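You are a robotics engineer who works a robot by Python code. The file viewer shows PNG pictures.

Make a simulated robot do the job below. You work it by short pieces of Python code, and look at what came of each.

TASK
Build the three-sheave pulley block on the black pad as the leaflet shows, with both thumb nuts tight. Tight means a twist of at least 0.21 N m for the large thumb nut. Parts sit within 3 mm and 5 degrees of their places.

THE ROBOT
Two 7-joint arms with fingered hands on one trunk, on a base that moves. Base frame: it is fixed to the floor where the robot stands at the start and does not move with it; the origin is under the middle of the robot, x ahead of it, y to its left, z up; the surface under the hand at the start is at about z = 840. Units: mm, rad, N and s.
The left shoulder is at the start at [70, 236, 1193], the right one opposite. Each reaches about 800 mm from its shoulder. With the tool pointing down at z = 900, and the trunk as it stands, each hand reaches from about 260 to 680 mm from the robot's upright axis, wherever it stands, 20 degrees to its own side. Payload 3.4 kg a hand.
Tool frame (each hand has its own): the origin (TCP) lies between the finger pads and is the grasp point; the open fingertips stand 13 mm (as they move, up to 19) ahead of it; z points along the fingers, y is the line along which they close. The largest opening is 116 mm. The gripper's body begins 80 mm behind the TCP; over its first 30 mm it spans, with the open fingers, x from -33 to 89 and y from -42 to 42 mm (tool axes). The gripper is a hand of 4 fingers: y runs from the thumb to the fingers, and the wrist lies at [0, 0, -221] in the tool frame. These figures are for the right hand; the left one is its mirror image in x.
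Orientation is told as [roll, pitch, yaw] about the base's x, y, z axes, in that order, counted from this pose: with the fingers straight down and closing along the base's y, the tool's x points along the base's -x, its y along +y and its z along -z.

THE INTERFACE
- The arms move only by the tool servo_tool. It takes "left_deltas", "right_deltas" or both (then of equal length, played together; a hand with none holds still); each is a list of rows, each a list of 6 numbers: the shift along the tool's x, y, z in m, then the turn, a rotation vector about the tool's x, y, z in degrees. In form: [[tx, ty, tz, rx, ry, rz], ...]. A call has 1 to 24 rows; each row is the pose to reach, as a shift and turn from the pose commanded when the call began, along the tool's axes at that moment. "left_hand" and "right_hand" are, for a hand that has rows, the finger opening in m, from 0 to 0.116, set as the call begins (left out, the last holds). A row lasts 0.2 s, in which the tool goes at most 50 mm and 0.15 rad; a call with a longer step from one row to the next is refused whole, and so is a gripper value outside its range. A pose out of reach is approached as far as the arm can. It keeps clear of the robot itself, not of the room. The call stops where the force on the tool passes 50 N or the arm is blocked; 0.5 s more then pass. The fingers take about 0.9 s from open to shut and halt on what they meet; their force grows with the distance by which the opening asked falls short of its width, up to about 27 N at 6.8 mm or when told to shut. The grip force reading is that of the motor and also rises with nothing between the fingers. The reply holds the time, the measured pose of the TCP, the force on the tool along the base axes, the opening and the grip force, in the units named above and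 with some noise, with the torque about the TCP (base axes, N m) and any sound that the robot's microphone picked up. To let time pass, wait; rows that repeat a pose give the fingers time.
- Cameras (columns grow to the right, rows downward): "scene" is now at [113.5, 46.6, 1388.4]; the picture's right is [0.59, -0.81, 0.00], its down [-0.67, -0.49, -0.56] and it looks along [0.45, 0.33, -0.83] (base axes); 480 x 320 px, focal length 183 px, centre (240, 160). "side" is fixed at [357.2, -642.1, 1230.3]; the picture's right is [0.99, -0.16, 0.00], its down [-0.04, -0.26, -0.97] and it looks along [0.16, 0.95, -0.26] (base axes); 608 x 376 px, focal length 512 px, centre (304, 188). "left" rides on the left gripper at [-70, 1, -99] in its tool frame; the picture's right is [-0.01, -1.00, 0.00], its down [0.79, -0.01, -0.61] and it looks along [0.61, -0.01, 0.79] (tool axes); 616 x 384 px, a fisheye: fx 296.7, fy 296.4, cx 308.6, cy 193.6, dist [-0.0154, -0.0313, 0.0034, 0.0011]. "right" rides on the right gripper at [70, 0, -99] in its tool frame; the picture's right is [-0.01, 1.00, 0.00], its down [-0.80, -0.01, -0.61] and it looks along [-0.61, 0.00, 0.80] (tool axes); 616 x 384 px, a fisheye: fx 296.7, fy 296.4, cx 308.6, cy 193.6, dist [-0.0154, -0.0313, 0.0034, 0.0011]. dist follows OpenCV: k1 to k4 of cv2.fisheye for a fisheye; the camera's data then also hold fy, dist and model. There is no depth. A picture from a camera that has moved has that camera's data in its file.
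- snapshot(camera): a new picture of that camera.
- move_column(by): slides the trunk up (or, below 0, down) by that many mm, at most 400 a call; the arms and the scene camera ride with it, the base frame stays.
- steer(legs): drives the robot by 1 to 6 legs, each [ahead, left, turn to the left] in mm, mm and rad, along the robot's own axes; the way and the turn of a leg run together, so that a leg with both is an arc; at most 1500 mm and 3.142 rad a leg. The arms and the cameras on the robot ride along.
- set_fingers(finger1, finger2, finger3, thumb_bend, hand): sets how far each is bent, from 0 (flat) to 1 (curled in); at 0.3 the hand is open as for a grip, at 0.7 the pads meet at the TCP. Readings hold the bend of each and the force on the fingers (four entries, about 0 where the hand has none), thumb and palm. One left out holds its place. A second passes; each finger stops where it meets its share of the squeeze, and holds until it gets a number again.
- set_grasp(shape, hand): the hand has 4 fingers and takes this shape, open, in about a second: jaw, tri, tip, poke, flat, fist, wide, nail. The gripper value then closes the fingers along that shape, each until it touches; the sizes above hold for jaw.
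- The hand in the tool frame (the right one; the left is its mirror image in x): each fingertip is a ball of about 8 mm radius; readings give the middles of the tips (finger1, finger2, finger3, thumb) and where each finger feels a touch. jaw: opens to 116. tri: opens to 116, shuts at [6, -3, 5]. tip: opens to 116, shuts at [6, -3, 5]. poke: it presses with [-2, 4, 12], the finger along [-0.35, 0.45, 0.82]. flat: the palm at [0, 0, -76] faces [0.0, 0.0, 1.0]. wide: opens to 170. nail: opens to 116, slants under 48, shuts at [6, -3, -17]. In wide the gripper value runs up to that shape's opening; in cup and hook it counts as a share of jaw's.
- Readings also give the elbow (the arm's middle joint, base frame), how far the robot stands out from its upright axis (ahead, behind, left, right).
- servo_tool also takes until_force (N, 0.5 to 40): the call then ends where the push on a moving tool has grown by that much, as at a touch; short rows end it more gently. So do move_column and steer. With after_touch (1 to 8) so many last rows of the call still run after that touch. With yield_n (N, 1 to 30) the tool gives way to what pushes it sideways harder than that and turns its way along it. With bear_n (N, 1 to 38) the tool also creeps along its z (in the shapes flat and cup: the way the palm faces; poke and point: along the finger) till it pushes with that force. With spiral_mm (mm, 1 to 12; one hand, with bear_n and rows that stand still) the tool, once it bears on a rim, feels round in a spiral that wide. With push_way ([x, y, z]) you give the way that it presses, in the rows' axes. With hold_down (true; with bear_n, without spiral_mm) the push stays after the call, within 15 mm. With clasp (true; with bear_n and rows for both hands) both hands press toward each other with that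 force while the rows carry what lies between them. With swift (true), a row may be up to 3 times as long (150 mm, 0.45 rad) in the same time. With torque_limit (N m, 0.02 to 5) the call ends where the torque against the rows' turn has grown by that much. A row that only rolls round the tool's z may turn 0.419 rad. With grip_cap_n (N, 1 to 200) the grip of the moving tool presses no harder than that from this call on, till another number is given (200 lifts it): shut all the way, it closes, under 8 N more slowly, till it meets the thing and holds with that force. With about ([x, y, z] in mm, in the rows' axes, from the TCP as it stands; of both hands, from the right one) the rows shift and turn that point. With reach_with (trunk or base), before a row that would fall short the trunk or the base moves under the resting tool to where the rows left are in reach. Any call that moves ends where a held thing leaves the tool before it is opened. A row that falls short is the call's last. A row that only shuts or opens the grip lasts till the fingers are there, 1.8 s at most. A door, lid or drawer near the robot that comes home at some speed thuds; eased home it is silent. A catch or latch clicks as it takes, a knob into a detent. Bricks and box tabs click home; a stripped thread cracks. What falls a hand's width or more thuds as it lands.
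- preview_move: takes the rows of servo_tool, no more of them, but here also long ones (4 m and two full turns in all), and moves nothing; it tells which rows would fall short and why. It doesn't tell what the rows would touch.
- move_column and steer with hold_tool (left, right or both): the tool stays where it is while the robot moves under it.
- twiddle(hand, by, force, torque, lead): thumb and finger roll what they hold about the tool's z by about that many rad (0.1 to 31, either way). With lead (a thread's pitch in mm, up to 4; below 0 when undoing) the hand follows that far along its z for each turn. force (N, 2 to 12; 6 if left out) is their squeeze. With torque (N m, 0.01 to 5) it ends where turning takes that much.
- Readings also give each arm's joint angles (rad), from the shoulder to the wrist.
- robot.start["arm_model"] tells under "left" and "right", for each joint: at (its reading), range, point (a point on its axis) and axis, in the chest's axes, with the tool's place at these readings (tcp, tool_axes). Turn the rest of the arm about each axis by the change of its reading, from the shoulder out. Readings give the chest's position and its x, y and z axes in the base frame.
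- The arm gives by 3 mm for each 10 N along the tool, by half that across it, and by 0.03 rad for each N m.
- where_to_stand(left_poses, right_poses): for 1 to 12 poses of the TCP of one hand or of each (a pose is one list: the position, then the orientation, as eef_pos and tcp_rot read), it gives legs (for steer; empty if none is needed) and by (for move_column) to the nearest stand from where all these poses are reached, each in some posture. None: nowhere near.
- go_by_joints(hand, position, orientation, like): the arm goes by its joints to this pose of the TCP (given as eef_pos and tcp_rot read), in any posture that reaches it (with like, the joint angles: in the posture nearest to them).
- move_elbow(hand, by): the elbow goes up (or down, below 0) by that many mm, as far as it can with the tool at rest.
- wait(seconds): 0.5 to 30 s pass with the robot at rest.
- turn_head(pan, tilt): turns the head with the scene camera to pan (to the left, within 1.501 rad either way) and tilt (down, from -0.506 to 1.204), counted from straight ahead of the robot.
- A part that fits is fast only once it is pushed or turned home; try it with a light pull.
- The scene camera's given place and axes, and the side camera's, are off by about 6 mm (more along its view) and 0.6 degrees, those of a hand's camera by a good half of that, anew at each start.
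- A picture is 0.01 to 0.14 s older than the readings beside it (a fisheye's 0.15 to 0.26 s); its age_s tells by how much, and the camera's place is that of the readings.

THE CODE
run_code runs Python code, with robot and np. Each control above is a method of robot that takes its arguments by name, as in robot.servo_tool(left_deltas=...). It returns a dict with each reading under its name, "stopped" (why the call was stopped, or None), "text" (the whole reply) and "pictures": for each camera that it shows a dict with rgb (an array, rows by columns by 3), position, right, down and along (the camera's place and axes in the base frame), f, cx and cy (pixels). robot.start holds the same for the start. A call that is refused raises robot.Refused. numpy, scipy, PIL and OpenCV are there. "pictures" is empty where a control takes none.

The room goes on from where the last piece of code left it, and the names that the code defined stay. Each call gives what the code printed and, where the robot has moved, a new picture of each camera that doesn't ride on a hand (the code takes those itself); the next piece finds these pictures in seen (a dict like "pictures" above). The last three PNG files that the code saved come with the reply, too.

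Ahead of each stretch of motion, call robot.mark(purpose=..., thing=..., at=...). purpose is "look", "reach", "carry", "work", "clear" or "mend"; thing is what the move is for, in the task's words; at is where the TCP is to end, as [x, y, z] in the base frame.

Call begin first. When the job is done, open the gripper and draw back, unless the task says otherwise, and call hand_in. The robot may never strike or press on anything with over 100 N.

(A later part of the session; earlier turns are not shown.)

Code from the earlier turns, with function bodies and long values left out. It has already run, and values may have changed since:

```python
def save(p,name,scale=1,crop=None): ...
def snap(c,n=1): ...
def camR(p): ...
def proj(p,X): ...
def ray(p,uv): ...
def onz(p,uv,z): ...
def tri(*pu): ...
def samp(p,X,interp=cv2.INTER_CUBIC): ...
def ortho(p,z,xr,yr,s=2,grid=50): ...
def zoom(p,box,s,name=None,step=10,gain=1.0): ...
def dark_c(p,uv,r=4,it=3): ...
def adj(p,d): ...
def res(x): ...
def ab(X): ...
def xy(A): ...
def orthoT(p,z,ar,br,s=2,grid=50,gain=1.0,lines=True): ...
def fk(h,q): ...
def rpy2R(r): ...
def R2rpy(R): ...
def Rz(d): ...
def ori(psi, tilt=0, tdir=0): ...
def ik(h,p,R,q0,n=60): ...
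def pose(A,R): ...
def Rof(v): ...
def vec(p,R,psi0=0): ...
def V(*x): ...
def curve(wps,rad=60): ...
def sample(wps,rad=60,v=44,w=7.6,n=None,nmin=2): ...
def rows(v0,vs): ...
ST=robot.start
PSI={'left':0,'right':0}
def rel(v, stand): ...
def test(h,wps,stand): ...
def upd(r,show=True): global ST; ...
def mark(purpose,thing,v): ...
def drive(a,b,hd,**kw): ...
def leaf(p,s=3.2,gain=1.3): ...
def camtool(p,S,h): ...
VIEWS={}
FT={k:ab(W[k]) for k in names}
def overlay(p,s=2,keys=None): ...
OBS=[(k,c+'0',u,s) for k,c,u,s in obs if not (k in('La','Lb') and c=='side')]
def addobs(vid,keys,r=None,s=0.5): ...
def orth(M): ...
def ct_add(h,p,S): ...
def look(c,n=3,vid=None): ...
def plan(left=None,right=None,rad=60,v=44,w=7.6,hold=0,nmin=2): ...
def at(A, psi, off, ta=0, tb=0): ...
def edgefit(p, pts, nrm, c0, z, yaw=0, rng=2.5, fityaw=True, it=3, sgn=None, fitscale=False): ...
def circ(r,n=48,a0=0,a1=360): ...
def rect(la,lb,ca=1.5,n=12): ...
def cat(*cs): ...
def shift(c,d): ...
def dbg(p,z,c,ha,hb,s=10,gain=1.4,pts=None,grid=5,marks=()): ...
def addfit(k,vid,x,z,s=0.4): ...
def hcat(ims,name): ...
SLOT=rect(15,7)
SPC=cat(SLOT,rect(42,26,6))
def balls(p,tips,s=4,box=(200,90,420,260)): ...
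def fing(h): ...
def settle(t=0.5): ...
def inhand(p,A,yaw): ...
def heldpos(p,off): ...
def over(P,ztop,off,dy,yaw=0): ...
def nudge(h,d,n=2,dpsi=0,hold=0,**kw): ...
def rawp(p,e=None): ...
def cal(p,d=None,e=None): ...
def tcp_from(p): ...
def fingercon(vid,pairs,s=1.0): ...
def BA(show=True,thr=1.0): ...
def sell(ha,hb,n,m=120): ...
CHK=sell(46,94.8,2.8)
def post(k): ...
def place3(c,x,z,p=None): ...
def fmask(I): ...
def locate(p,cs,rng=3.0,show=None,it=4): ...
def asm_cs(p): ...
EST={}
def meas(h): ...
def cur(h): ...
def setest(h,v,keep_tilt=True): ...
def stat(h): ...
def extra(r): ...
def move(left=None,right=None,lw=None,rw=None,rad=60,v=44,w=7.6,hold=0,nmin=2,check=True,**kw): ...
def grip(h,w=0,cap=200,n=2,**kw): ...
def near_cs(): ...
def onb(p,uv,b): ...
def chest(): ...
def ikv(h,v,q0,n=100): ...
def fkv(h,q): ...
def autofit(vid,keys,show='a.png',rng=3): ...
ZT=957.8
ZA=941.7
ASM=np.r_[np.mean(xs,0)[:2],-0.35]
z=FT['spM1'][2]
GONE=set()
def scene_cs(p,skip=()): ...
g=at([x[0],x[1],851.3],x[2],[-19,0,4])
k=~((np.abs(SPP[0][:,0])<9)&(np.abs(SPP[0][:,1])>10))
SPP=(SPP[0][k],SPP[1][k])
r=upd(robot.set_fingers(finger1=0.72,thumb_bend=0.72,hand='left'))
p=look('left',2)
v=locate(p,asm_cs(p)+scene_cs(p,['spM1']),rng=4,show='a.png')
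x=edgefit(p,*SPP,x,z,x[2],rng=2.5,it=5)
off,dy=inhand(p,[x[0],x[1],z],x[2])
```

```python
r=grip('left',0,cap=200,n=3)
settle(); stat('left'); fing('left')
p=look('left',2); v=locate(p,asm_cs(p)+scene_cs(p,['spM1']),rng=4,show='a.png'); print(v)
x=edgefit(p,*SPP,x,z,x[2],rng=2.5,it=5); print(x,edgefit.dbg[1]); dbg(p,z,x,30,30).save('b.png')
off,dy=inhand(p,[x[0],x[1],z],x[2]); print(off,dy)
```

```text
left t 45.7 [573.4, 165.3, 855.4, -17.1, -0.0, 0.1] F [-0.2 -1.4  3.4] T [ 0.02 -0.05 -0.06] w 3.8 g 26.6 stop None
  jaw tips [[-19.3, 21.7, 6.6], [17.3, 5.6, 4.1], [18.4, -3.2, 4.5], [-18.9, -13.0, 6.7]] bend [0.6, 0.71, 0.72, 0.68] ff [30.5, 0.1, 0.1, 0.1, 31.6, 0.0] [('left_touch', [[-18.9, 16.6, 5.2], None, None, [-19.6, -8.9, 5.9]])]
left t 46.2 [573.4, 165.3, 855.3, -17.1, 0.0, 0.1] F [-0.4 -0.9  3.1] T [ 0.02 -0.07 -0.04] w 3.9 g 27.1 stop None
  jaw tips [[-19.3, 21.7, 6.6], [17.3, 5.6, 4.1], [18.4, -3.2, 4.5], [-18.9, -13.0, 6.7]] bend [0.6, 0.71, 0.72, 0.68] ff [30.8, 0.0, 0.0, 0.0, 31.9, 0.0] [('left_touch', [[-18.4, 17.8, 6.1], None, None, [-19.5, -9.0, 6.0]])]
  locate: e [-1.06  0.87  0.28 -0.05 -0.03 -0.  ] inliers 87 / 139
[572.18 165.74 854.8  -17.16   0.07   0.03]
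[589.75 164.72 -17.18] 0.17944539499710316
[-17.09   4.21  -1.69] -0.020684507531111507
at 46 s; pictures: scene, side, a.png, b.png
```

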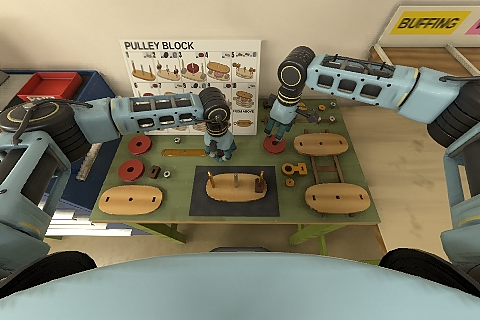

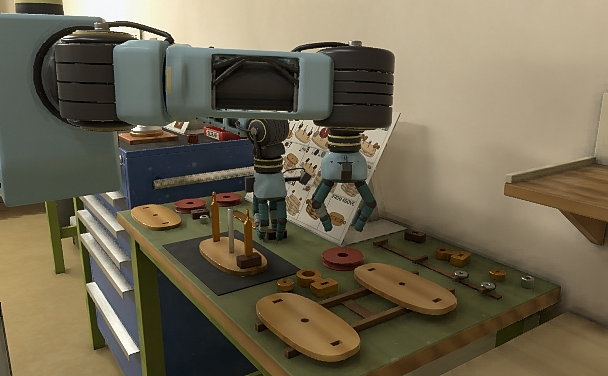

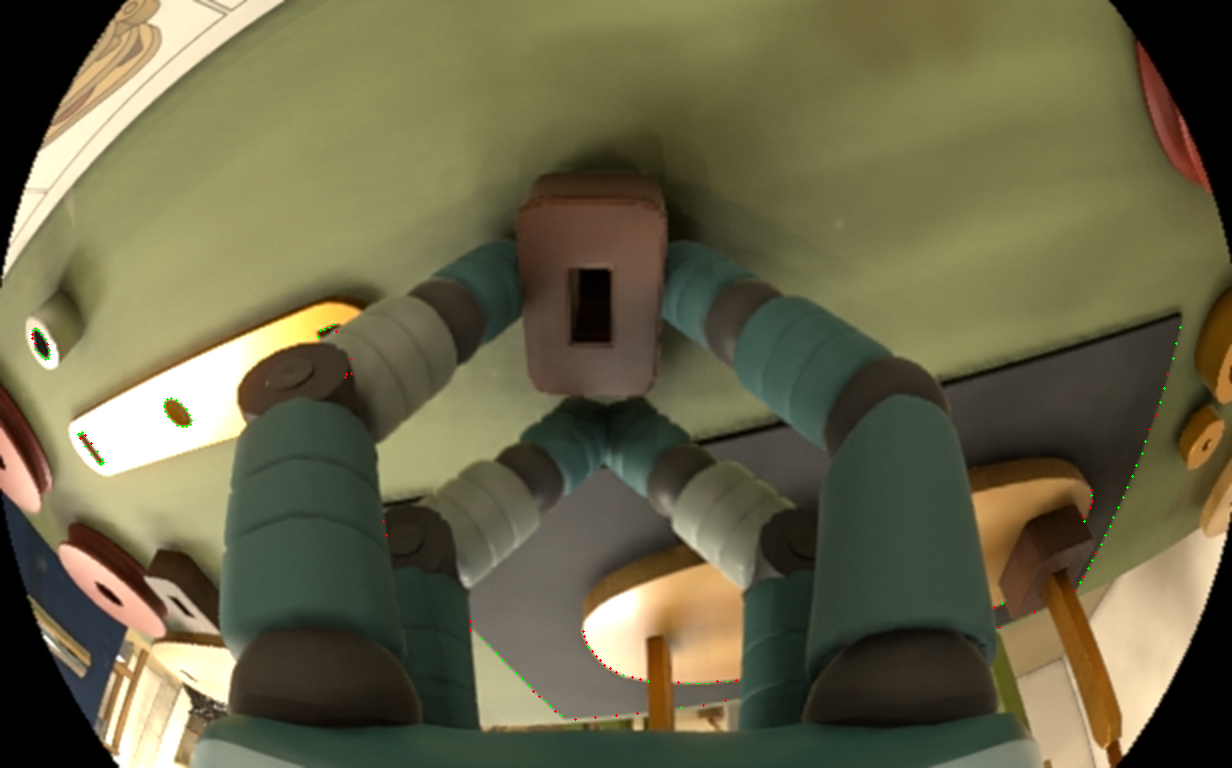

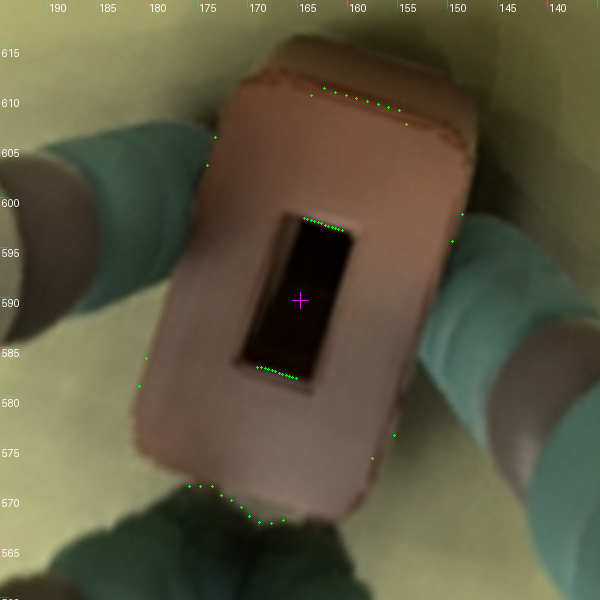

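```python
setest('left',v); GONE.add('spM1')
t=over(post('L'),ZT+16.5+5,off,dy,ASM[2]); print(t)
mark('carry','spacer',t-V(0,0,90))
c=cur('left')
r=move(left=[c+V(-2,0,70,3),V(505,178,t[2]+12,-3),t+V(0,0,8),t],rad=[45,40,10],hold=2); fing('left')
p=look('left',3,'left3'); v=locate(p,asm_cs(p)+scene_cs(p),rng=4,show='a.png'); print(v)
A=heldpos(p,off); x=edgefit(p,*SPP,A,A[2],v[3]+dy,rng=2,it=5); print(A,x,post('L')); dbg(p,A[2],x,30,30).save('b.png')
zoom(look('side',2),(180,150,290,260),8,'c.png',gain=1.3)
```

```text
[440.8  180.52 977.61  -0.33   0.     0.  ]
left t 48.2 [440.7, 181.5, 976.1, -0.1, -0.1, -0.1] F [-0.5 -0.  -0.1] T [ 0.    0.   -0.03] w 3.9 g 27.2 stop None
  jaw tips [[-19.3, 21.7, 6.6], [17.3, 5.6, 4.1], [18.4, -3.2, 4.5], [-18.9, -13.0, 6.7]] bend [0.6, 0.71, 0.72, 0.68] ff [31.2, 0.1, 0.0, 0.0, 31.1, 0.0] [('left_touch', [[-19.3, 17.0, 6.2], None, None, [-19.0, -8.7, 6.1]])]
  locate: e [-0.48  0.6  -0.49  0.03 -0.02 -0.04] inliers 157 / 194
[441.33 181.75 975.71  -0.21  -0.08  -0.12]
[458.44 185.89 977.36] [458.49 186.28   0.03] [457.91 184.63]
at 48 s; pictures: scene, side, a.png, b.png, c.png
```

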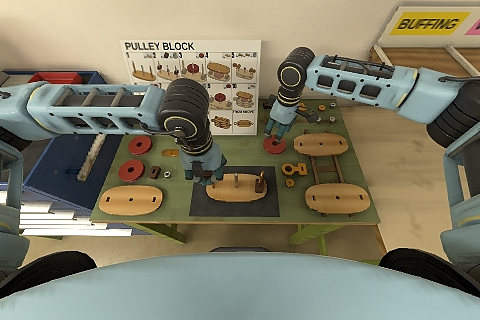

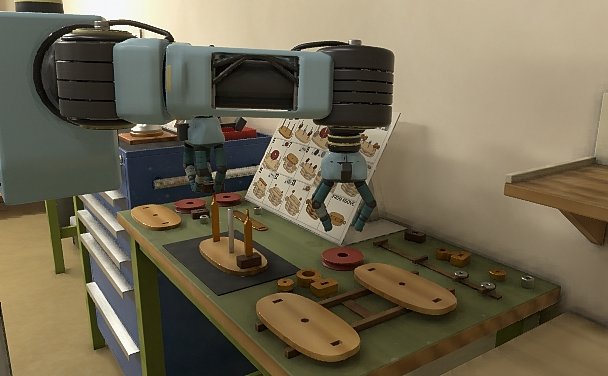

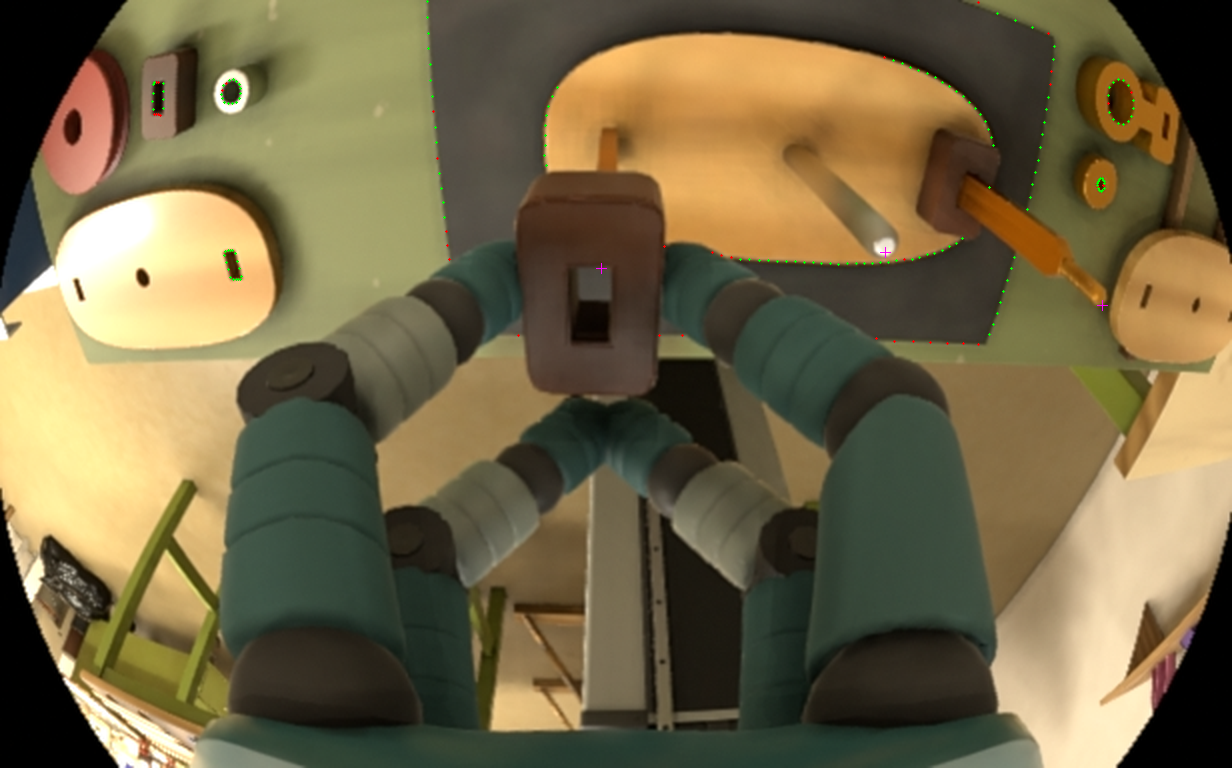

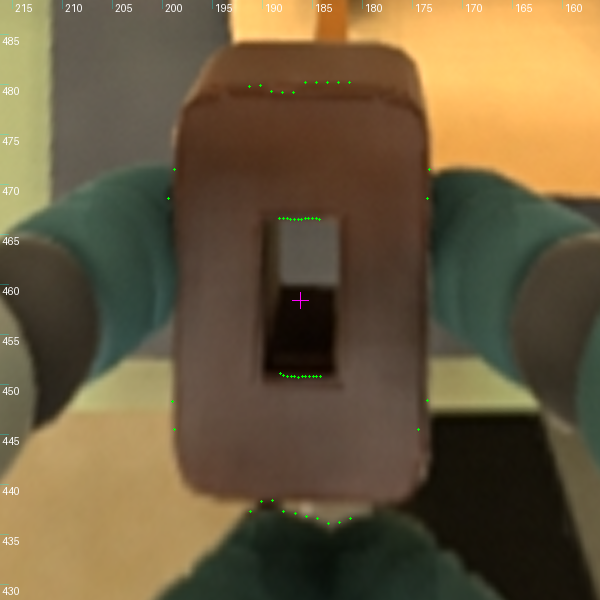

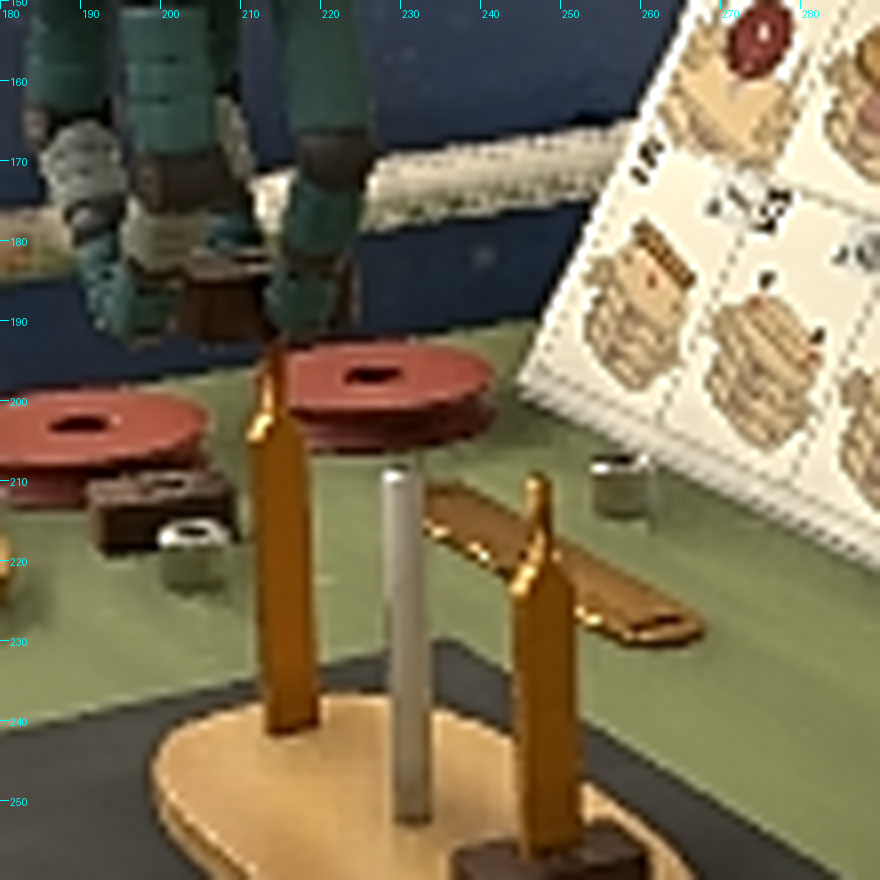

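```python
def tipfit(p,k,vid=None,c0=None):
    r,z=(3.6,ZA) if k=='C' else (2.2,ZT)
    x=edgefit(p,*circ(r,24),post(k) if c0 is None else c0,z,fityaw=False,rng=2.2,it=4)
    return x,dbg(p,z,x,10,10,10,1.0,grid=0,marks=[post(k)])
ims=autofit('left3',['buL1','spL','La','Lb','Lc','eyeLr','nutN','shL1','R1a']); hcat(ims,'a.png')
xc,i1=tipfit(p,'C'); print(xc,post('C'))
hcat([i1,zoom(p,(430,110,455,135),12),zoom(p,(535,135,560,160),12,gain=1.2),zoom(p,(480,160,505,185),12),zoom(p,(515,8,540,33),12)],'b.png')
```

```text
left3 buL1 [-0.2 -0.3] [ 0.09 -0.06]
left3 spL [-1.  -0.2] [0.18 0.  ]
left3 La [-0.5  0.6] [0.28 0.  ]
left3 Lb [0.3 0.2] [0.21 0.  ]
left3 Lc [-0.2  0.3] [0.12 0.09]
left3 eyeLr [-0.  -0.2] [ 0.08 -0.28]
left3 nutN [ 0.1 -0.2] [0.16 0.16]
left3 shL1 [-0.5 -0.7] [ 0.19 -0.41]
left3 R1a [ 0.2 -1.2] [0.1 0. ]
[457.27 113.43   0.  ] [457.48 113.73]
at 48 s; pictures: a.png, b.png
```

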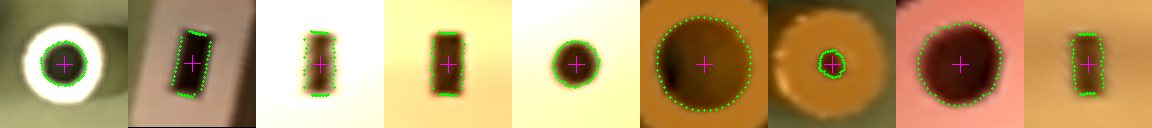

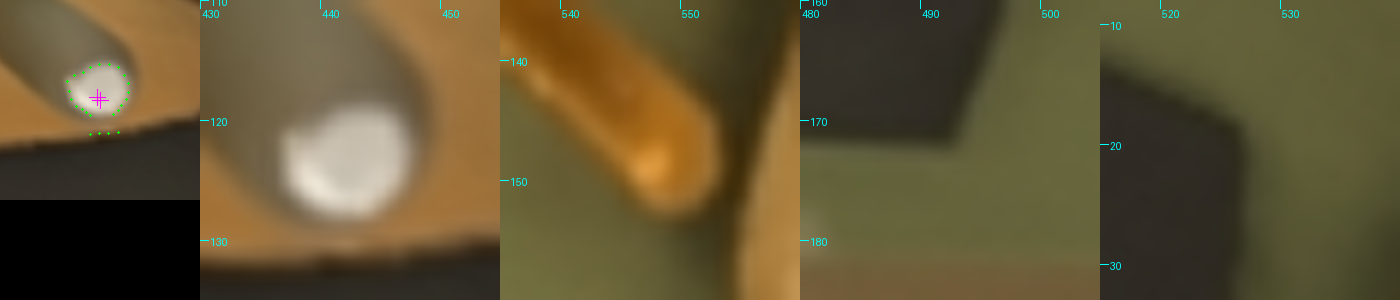

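```python
for k,u in dict(tipC=(443,123),tipR=(550.5,149.3),padFR=(492.8,172.3),padBR=(527,18.7)).items(): OBS.append((k,'left3',np.array(u),0.35))
BA()
for k in ['tipL','tipR','tipC','baseC','buL1','shR','R1c','padBL']: print(k,FT[k])
for vid in ['right4','right5','left2','left3']:
    q=VIEWS[vid]; c3=place3(CHK,[0,0,0],0); 
    k=((ab(cal(q)['position'])[:2]-(CHK[0]+ASM[:2]))*CHK[1]).sum(1)<3
    print(vid,edgefit(q,CHK[0][k],CHK[1][k],ASM,FT['baseC'][2]-0.5,ASM[2],fitscale=True),edgefit.dbg[1:])
v=vec(*tcp_from(p)); A=heldpos(p,off); x=edgefit(p,*SPP,A,A[2],v[3]+dy,rng=2,it=5); print(v,A,x)
print(ab(onz(cal(p),(304.7,64.5),FT['baseC'][2])))
```

```text
left [ 0.72 -1.85  2.57  0.4  -0.   -0.06] [0.43 0.4  0.53 0.1  0.08 0.08]
right [-0.1  -0.43  4.69 -0.03 -0.48 -0.07] [0.31 0.34 0.67 0.09 0.08 0.08]
scene [ 0.85 -2.12 -5.29  0.49  0.17  0.53] [1.92 2.02 1.15 0.18 0.15 0.1 ]
side [-1.99 -3.57  4.39 -0.21 -0.04  0.08] [1.81 1.8  1.97 0.11 0.12 0.1 ]
  right4 [ 1.31 -1.48  0.46 -0.02  0.    0.02]
  right5 [ 0.33 -0.94 -0.29 -0.11  0.04  0.  ]
  left2 [ 0.5   0.07 -0.35  0.02 -0.03  0.01]
  right6 [-1.28  0.56 -0.88  0.02  0.06 -0.  ]
  left3 [-0.61  1.04 -0.45 -0.02 -0.07 -0.07]
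rms 0.5129600351195549 [('shL2', 'side0', [0.4, 1.1]), ('padFR', 'left0', [-0.3, 1.1]), ('padBR', 'right2', [-0.4, -1.3])]
tipL [458.15 184.56 957.42]
tipR [457.49  42.9  957.4 ]
tipC [458.12 113.79 941.41]
baseC [457.81 113.58 852.95]
buL1 [499.36 340.01 855.74]
shR [623.34 -21.09 855.46]
R1c [ 421.28 -190.1   861.63]
padBL [537.38 252.56 842.34]
right4 [457.55 113.57  -0.47] (np.float64(0.09119334572359516), np.float64(-0.2903573007209025))
right5 [457.69 113.46  -0.35] (np.float64(0.17003893234376377), np.float64(-0.2541641591373822))
left2 [458.78 113.28  -0.4 ] (np.float64(0.20515672466932922), np.float64(0.05141952163370455))
left3 [457.63 113.82  -0.27] (np.float64(0.15460769124125837), np.float64(-0.10414548358772252))
[441.29 182.14 975.69  -0.24  -0.03  -0.16] [458.4  186.28 977.36] [458.43 186.85  -0.16]
[464.79 184.54 852.95]
at 48 s; pictures: none, as the robot has not moved
```

```python
ASM=np.array([457.9,113.7,-0.3]); TOP=852.5; ZT=957.4; ZA=941.4
def insert(h,d,zend,first=1.5,dpsi=0,uf=12,yl=2,v=8):
    t=cur(h); t[:2]+=d[:2]; t[3]+=dpsi; t1=t.copy(); t1[2]-=first; t[2]=zend
    v0=cur(h); n=int(np.ceil((t1[2]-zend)/v))
    vs=[t1,t1-V(0,0,0.5),t1-V(0,0,3)]+[t1+(t-t1)*f for f in np.linspace(3/(t1[2]-zend),1,n+1)[1:]]
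    kw=dict(until_force=uf); 
    if yl: kw['yield_n']=yl
    r=upd(robot.servo_tool(**{h+'_deltas':rows(v0,vs)},**kw)); m=stat(h); extra(r); fing(h)
    if r['stopped']: t[2]=m[2]
    t[:3]+=0.3*(m-t)[:3]; EST[h]=t; PSI[h]=t[3]
    return r
setest('left',v)
r=insert('left',post('L')-x[:2],884.5)
p=look('left',2); save(p,'a.png',2); zoom(look('side',2),(180,170,290,290),8,'b.png',gain=1.3)
```

```text
left t 50.5 [442.4, 178.3, 951.4, -0.3, -0.1, -0.1] F [ 0.1  0.6 -0.8] T [ 0.01 -0.03 -0.03] w 4.6 g 26.9 stop stopped in row 8 (left hand): the force on the tool changed by as much as was asked; the commanded pose now lies on the row's line, as far along as the tool got
["stopped in row 8 (left hand): the force on the tool changed by as much as was asked; the commanded pose now lies on the row's line, as far along as the tool got"]
  jaw tips [[-19.2, 22.9, 5.7], [17.3, 5.6, 4.1], [18.4, -3.2, 4.5], [-18.4, -12.4, 5.3]] bend [0.6, 0.71, 0.72, 0.68] ff [33.6, 0.0, 0.0, 0.1, 33.6, 0.0] [('left_touch', [[-19.0, 18.5, 6.0], None, None, [-18.5, -8.0, 6.2]])]
at 51 s; pictures: scene, side, a.png, b.png
```

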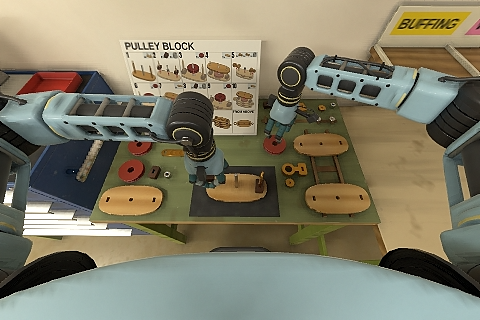

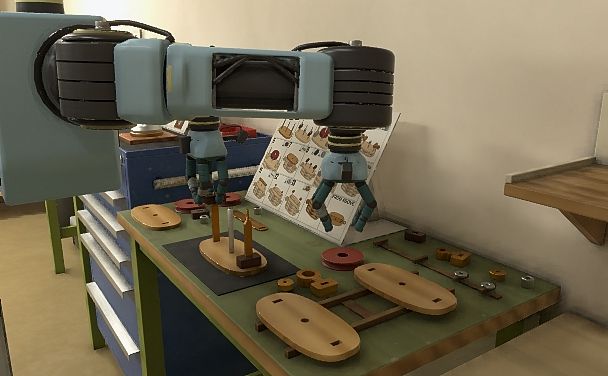

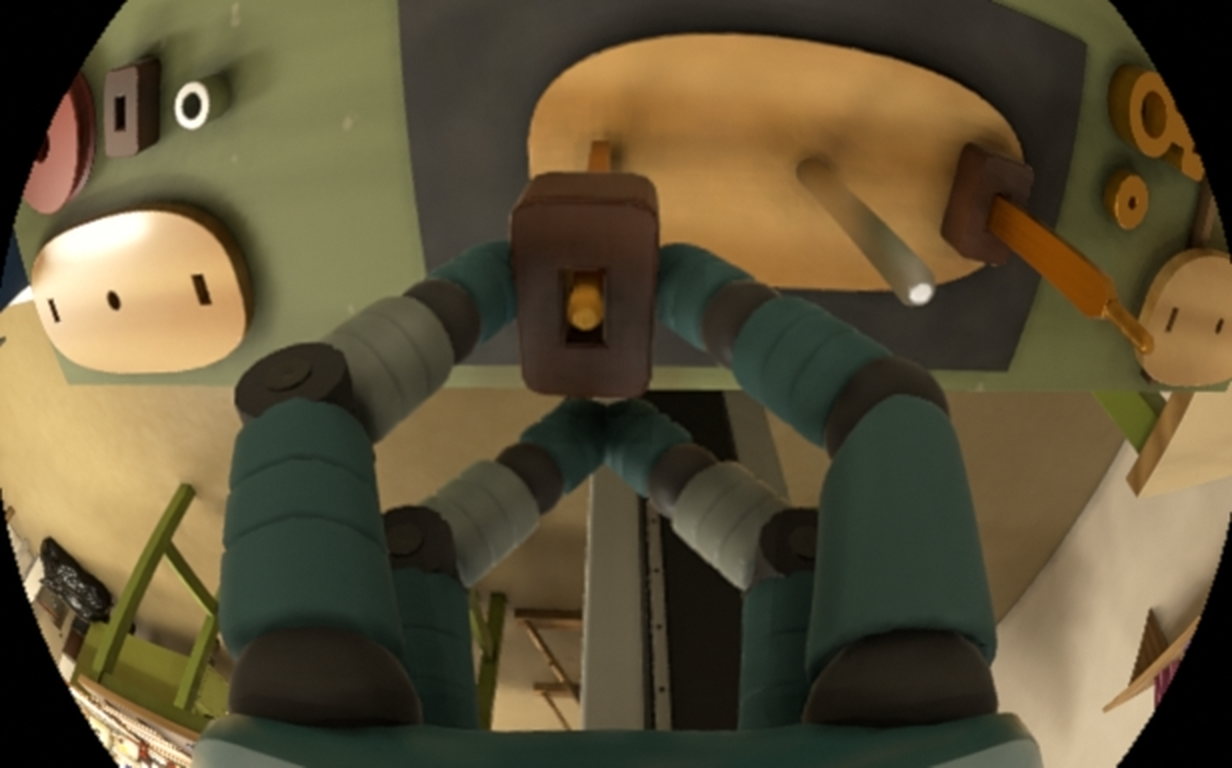

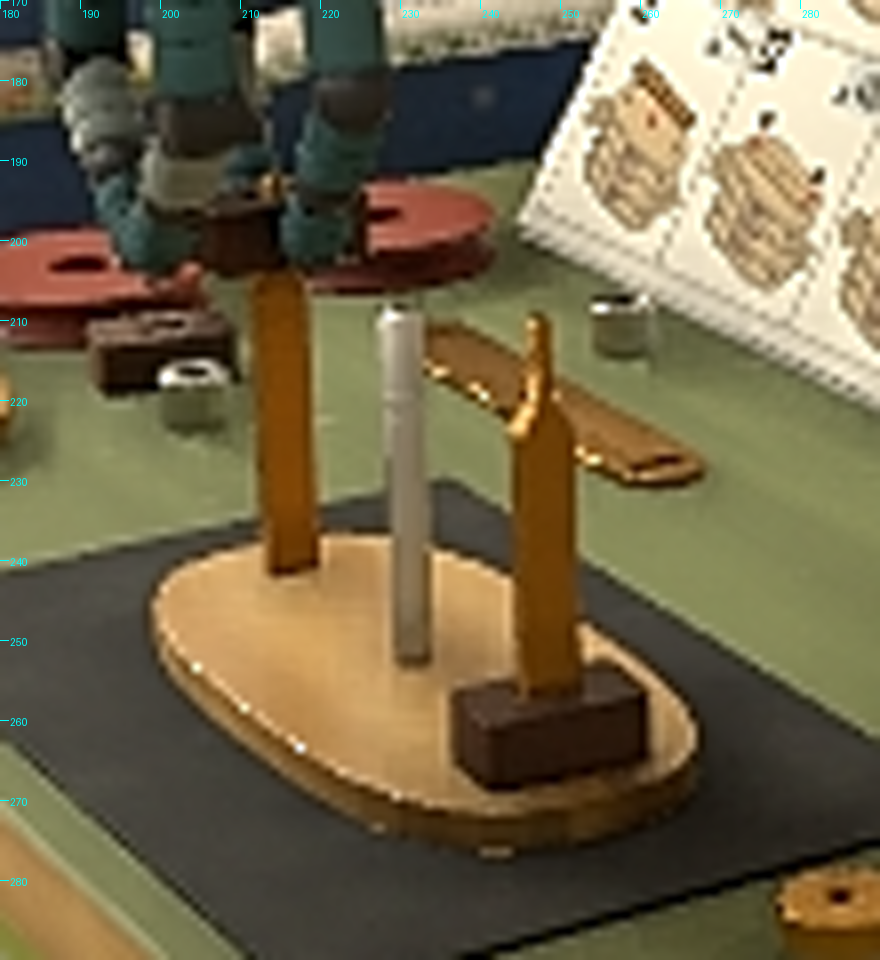

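```python
v=locate(p,asm_cs(p)+scene_cs(p),rng=4); print(v)
A=heldpos(p,off); x=edgefit(p,*SPP,A,A[2],v[3]+dy,rng=2,it=5); print(A,x,post('L')); i1=dbg(p,A[2],x,24,18,16,1.8)
y=edgefit(p,*circ(2.2),post('L'),ZT,fityaw=False,fitscale=True,rng=1.5); print(y); i2=dbg(p,ZT,y,24,18,16,1.5)
hcat([i1,i2],'a.png')
zoom(VIEWS['right4'],(500,70,570,130),14,'b.png',gain=1.3)
```

```text
locate: e [-2.67  0.73 -1.98  0.1   0.02  0.03] inliers 162 / 190
[440.58 179.36 949.11  -0.31  -0.07   0.01]
[457.69 183.48 950.78] [457.44 185.    -0.6 ] [458.27 184.6 ]
[458.99 184.52   0.  ]
at 51 s; pictures: a.png, b.png
```

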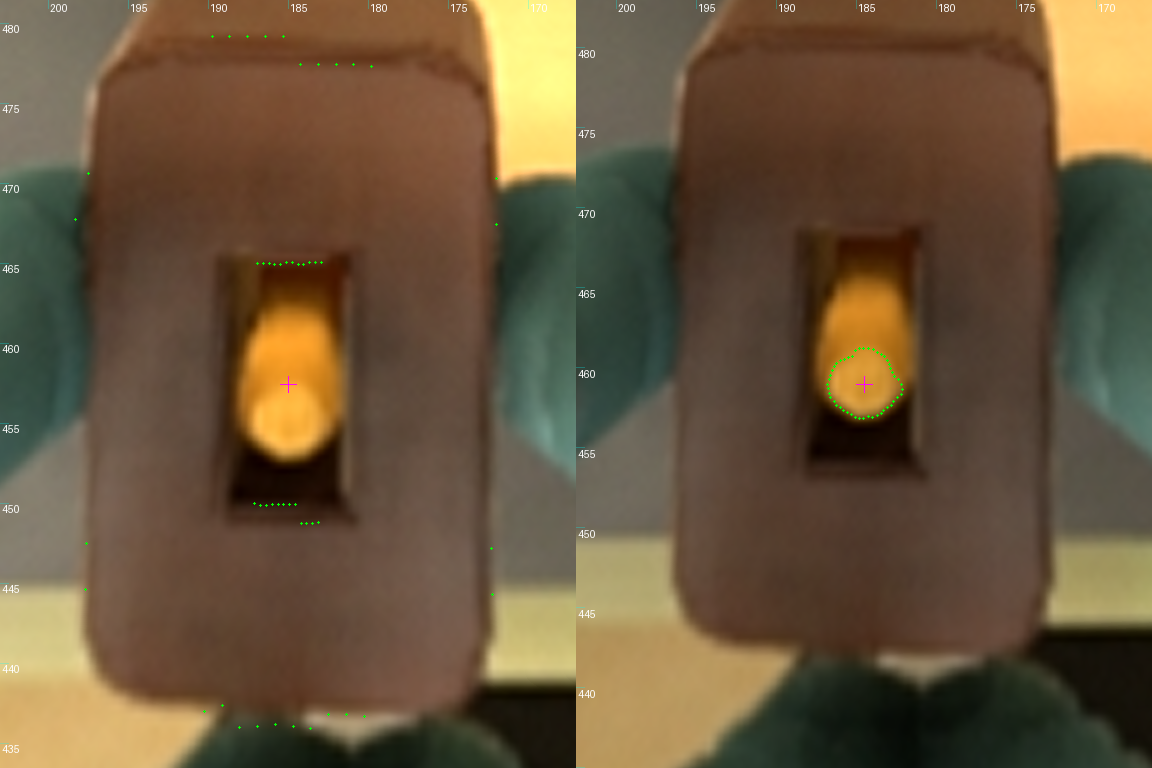

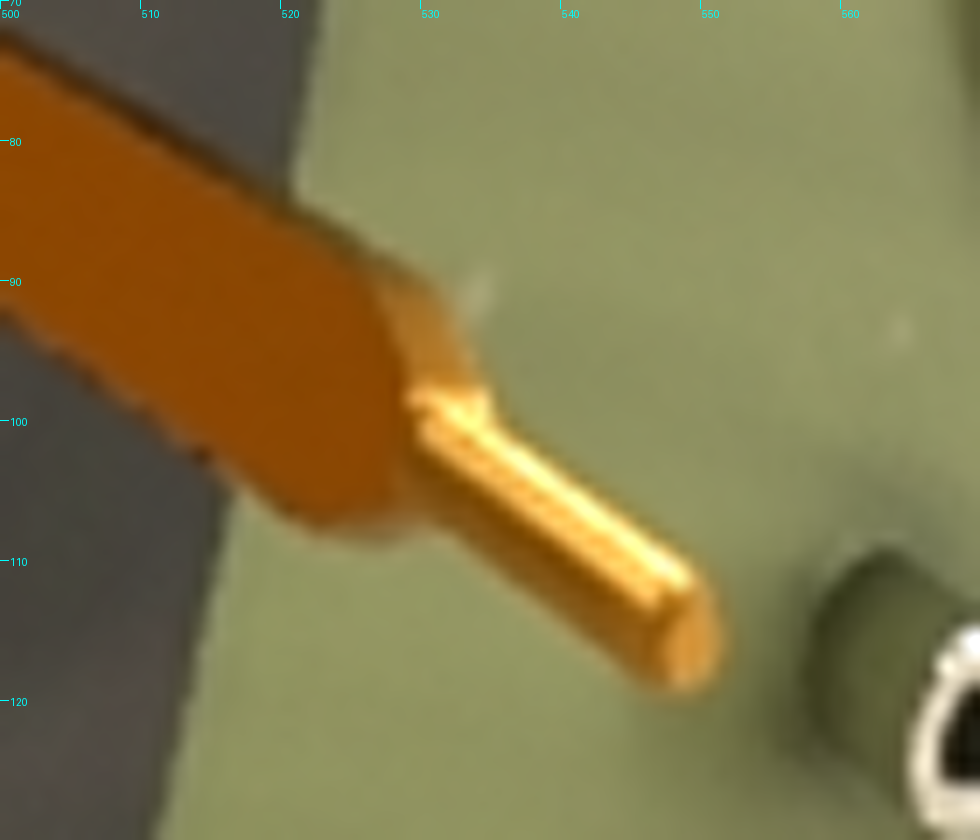

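```python
setest('left',v)
r=insert('left',np.array([1.25,-0.3]),884.5,first=0.0,dpsi=0.2)
p=look('left',2); save(p,'a.png',2); zoom(look('side',2),(180,170,290,290),8,'b.png',gain=1.3)
```

```text
left t 54.0 [442.1, 177.9, 889.4, -0.3, -0.2, -0.1] F [ 0.2  0.8 -0.4] T [ 0.03 -0.03  0.  ] w 4.6 g 27.4 stop None
  jaw tips [[-19.2, 22.9, 5.7], [17.3, 5.6, 4.1], [18.4, -3.2, 4.5], [-18.4, -12.4, 5.3]] bend [0.6, 0.71, 0.72, 0.68] ff [33.4, 0.1, 0.0, 0.1, 33.0, 0.0] [('left_touch', [[-18.7, 17.5, 5.6], None, None, [-18.2, -7.5, 6.1]])]
at 54 s; pictures: scene, side, a.png, b.png
```

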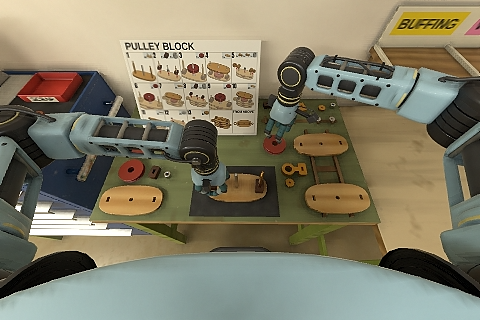

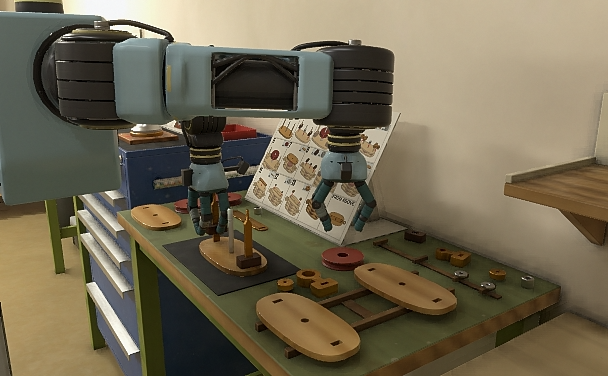

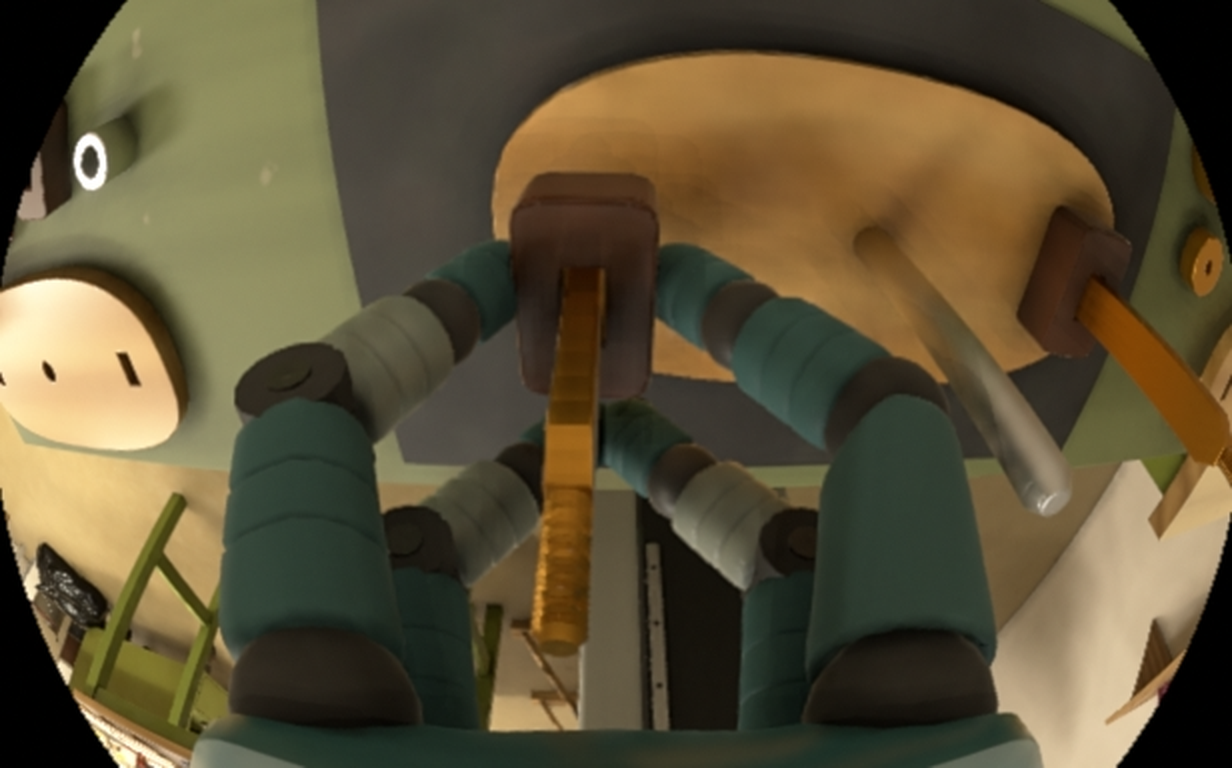

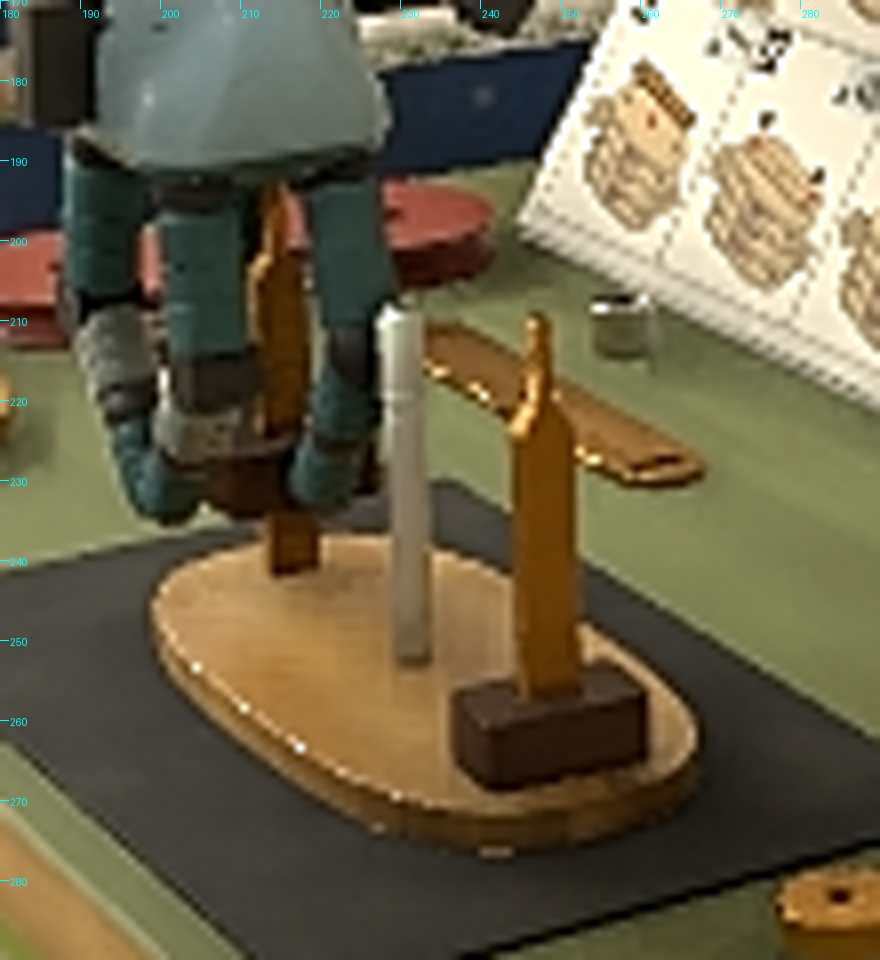

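```python
v=locate(p,asm_cs(p)+scene_cs(p),rng=4); print(v,cur('left'))
setest('left',v)
mark('clear','spacer',cur('left'))
r=grip('left',38,n=2)
c=cur('left'); t=at([FT['buL1'][0],FT['buL1'][1],890],60,[-19,0,4])
mark('reach','bush',t)
r=move(left=[V(c[0],c[1],998,c[3]),V(470,270,985,35)],rad=25)
r=upd(robot.set_grasp(shape='tip',hand='left'))
r=move(left=[t+V(0,0,30),t],lw=34,rad=30,hold=2); fing('left')
p=look('left',3); v=locate(p,asm_cs(p)+scene_cs(p),rng=4,show='a.png'); print(v)
z=FT['buL1'][2]; x=edgefit(p,*circ(5.5),FT['buL1'],z,fityaw=False,fitscale=True); print(x,edgefit.dbg[1:]); dbg(p,z,x,25,25).save('b.png')
balls(p,ST['left_fingertips'],5).save('c.png')
```

```text
locate: e [-0.16  0.77  0.13  0.06  0.04  0.03] inliers 104 / 165
[441.88 178.47 889.9   -0.25  -0.21  -0.1 ] [441.9  178.71 885.96  -0.11   0.     0.  ]
left t 55.3 [442.1, 177.8, 888.9, -0.3, -0.2, -0.1] F [-0.3  0.1  0. ] T [-0.01 -0.    0.01] w 39.4 g 0.1 stop None
  jaw tips [[-18.7, 28.6, 5.0], [19.1, 26.9, 3.8], [18.7, -25.5, 4.4], [-18.2, -28.3, 3.6]] bend [0.56, 0.57, 0.57, 0.56] ff [0.0, 0.1, 0.0, 0.1, 0.0, 0.0] []
left t 57.6 [471.3, 269.3, 982.5, 35.0, 0.1, -0.3] F [ 0.   0.1 -0.5] T [-0.   -0.01 -0.01] w 39.3 g 0.2 stop None
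left t 61.2 [490.7, 325.1, 892.5, 60.2, 0.0, 0.0] F [ 0.  -0.2 -0.3] T [-0.02 -0.01 -0.01] w 33.6 g 0.1 stop None
  tip tips [[-19.1, 24.3, 4.8], [19.7, 25.2, 4.9], [19.4, -24.9, 4.7], [-17.7, -24.5, 5.1]] bend [0.58, 0.58, 0.58, 0.59] ff [0.0, 0.0, 0.1, 0.1, 0.1, 0.1] []
  locate: e [-1.67  0.12  0.01  0.05  0.   -0.01] inliers 135 / 156
[489.97 324.93 891.6   60.17   0.04   0.07]
[499.32 339.88   0.  ] (np.float64(0.09831798294342006), np.float64(-0.1698838642658269))
at 61 s; pictures: scene, side, a.png, b.png, c.png
```

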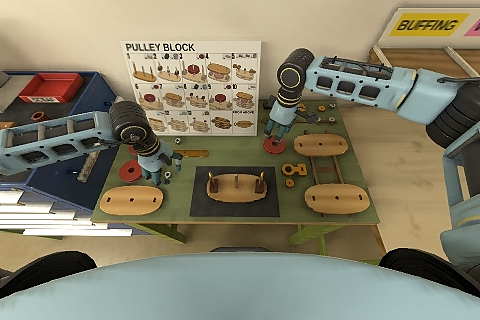

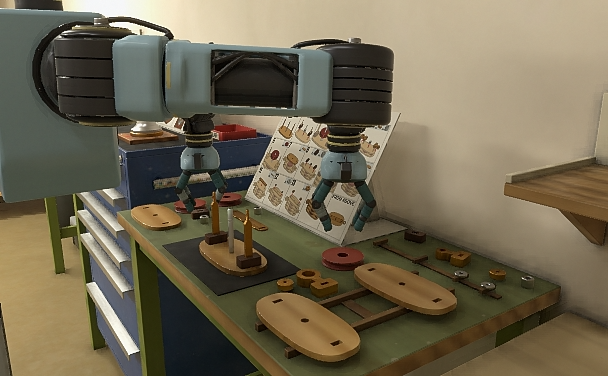

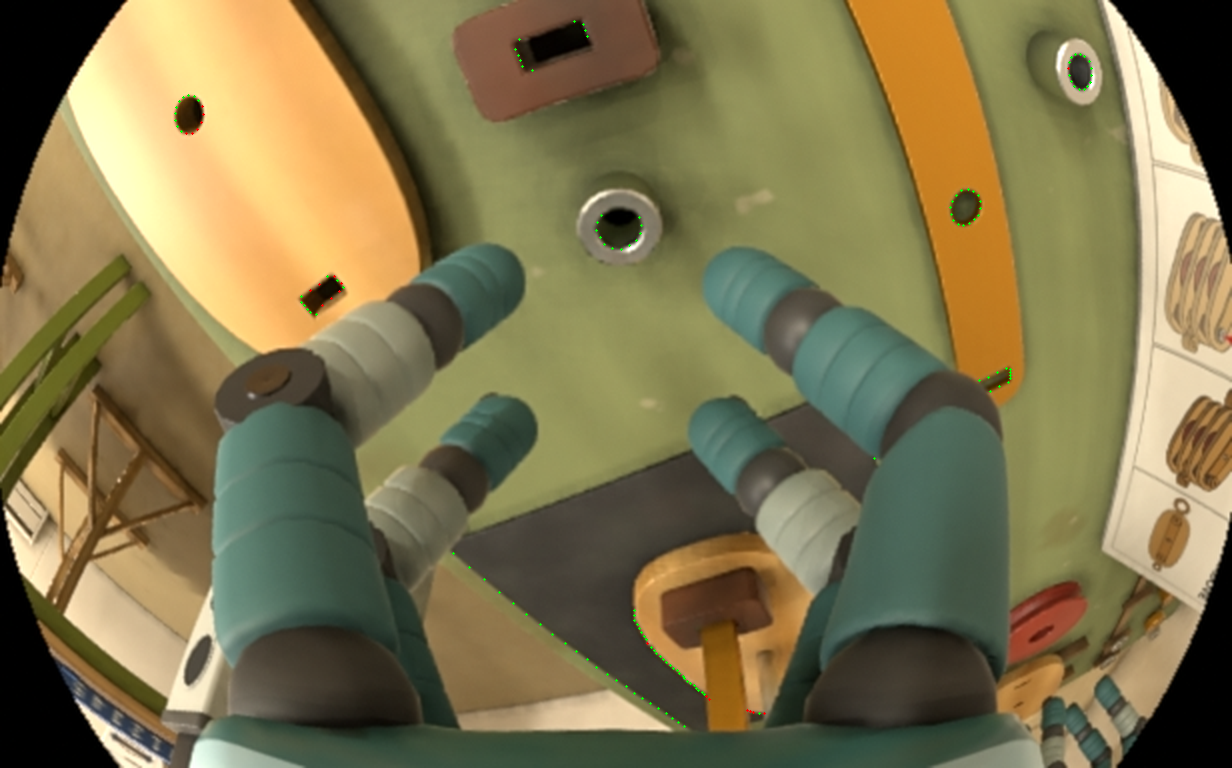

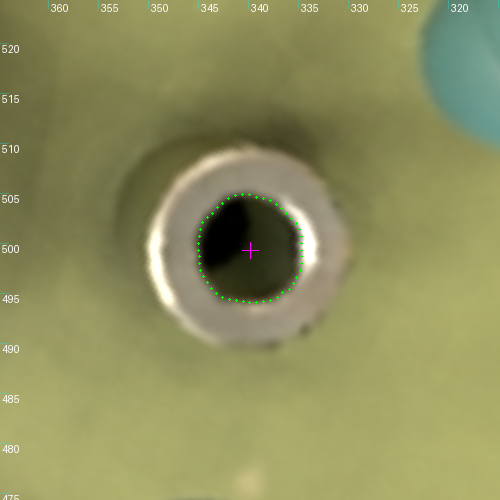

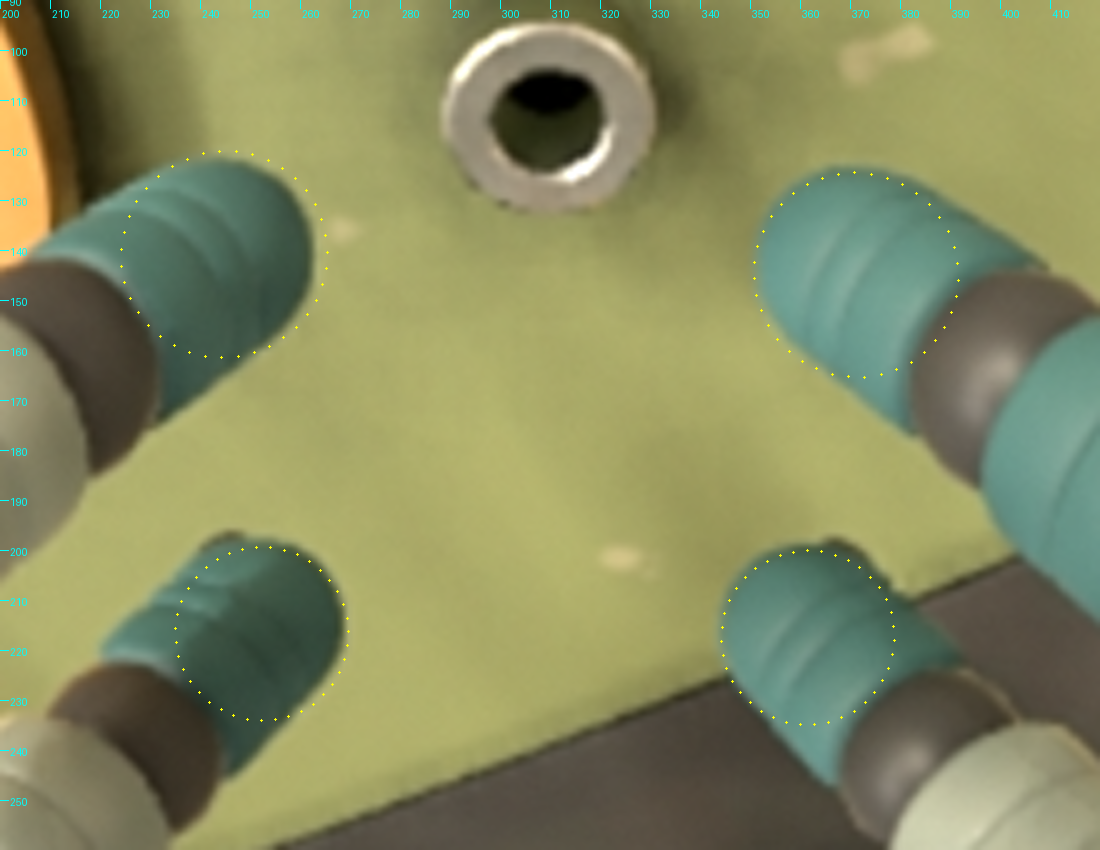

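```python
setest('left',v)
g=at([x[0],x[1],850.5],60,[-19,0,4.5]); print(g)
r=move(left=[g+V(0,0,15),g],v=16,rad=8)
r=grip('left',0,cap=14,n=3)
settle(); stat('left'); fing('left')
p=look('left',3); v=locate(p,asm_cs(p)+scene_cs(p,['buL1']),rng=4,show='a.png'); print(v)
BU=cat(circ(5.4,32))
x=edgefit(p,*BU,x,z,fityaw=False,fitscale=True); print(x,edgefit.dbg[1:]); dbg(p,z,x,25,25).save('b.png')
off,dy=inhand(p,[x[0],x[1],z],0); print(off)
```

```text
[489.82 323.42 855.    60.     0.     0.  ]
left t 62.3 [491.2, 320.6, 857.6, 60.2, -0.1, 0.0] F [-0.3 -0.1  0.2] T [-0.01  0.02 -0.03] w 33.6 g 0.0 stop None
  (estimate reset)
left t 64.2 [491.2, 320.6, 857.6, 60.2, -0.0, 0.0] F [-0.1 -0.  -0. ] T [0.02 0.01 0.01] w 11.4 g 14.2 stop None
  tip tips [[-18.9, 14.8, 3.8], [18.9, 4.5, 2.3], [19.1, -5.2, 3.0], [-17.3, -13.9, 3.8]] bend [0.65, 0.71, 0.71, 0.64] ff [11.0, 0.0, 0.0, 0.0, 11.0, 0.0] [('left_touch', [[-19.1, 10.3, 3.6], None, None, [-17.5, -8.2, 4.5]])]
left t 64.7 [491.2, 320.6, 857.7, 60.2, -0.0, 0.0] F [-0.  -0.3  0.2] T [-0.   -0.01  0.04] w 10.6 g 13.8 stop None
  tip tips [[-18.9, 14.8, 3.8], [18.9, 4.5, 2.3], [19.1, -5.2, 3.0], [-17.3, -13.9, 3.8]] bend [0.65, 0.72, 0.72, 0.65] ff [12.9, 0.0, 0.1, 0.0, 12.9, 0.0] [('left_touch', [[-19.9, 10.1, 3.8], None, None, [-18.6, -9.1, 3.4]])]
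  locate: e [-0.02 -0.3  -1.74  0.03 -0.01 -0.  ] inliers 85 / 116
[490.92 321.24 856.51  60.16  -0.01   0.05]
[499.88 339.14   0.  ] (np.float64(0.023666266904539227), np.float64(0.13387910005675138))
[-19.99   1.13   0.78]
at 65 s; pictures: scene, side, a.png, b.png
```

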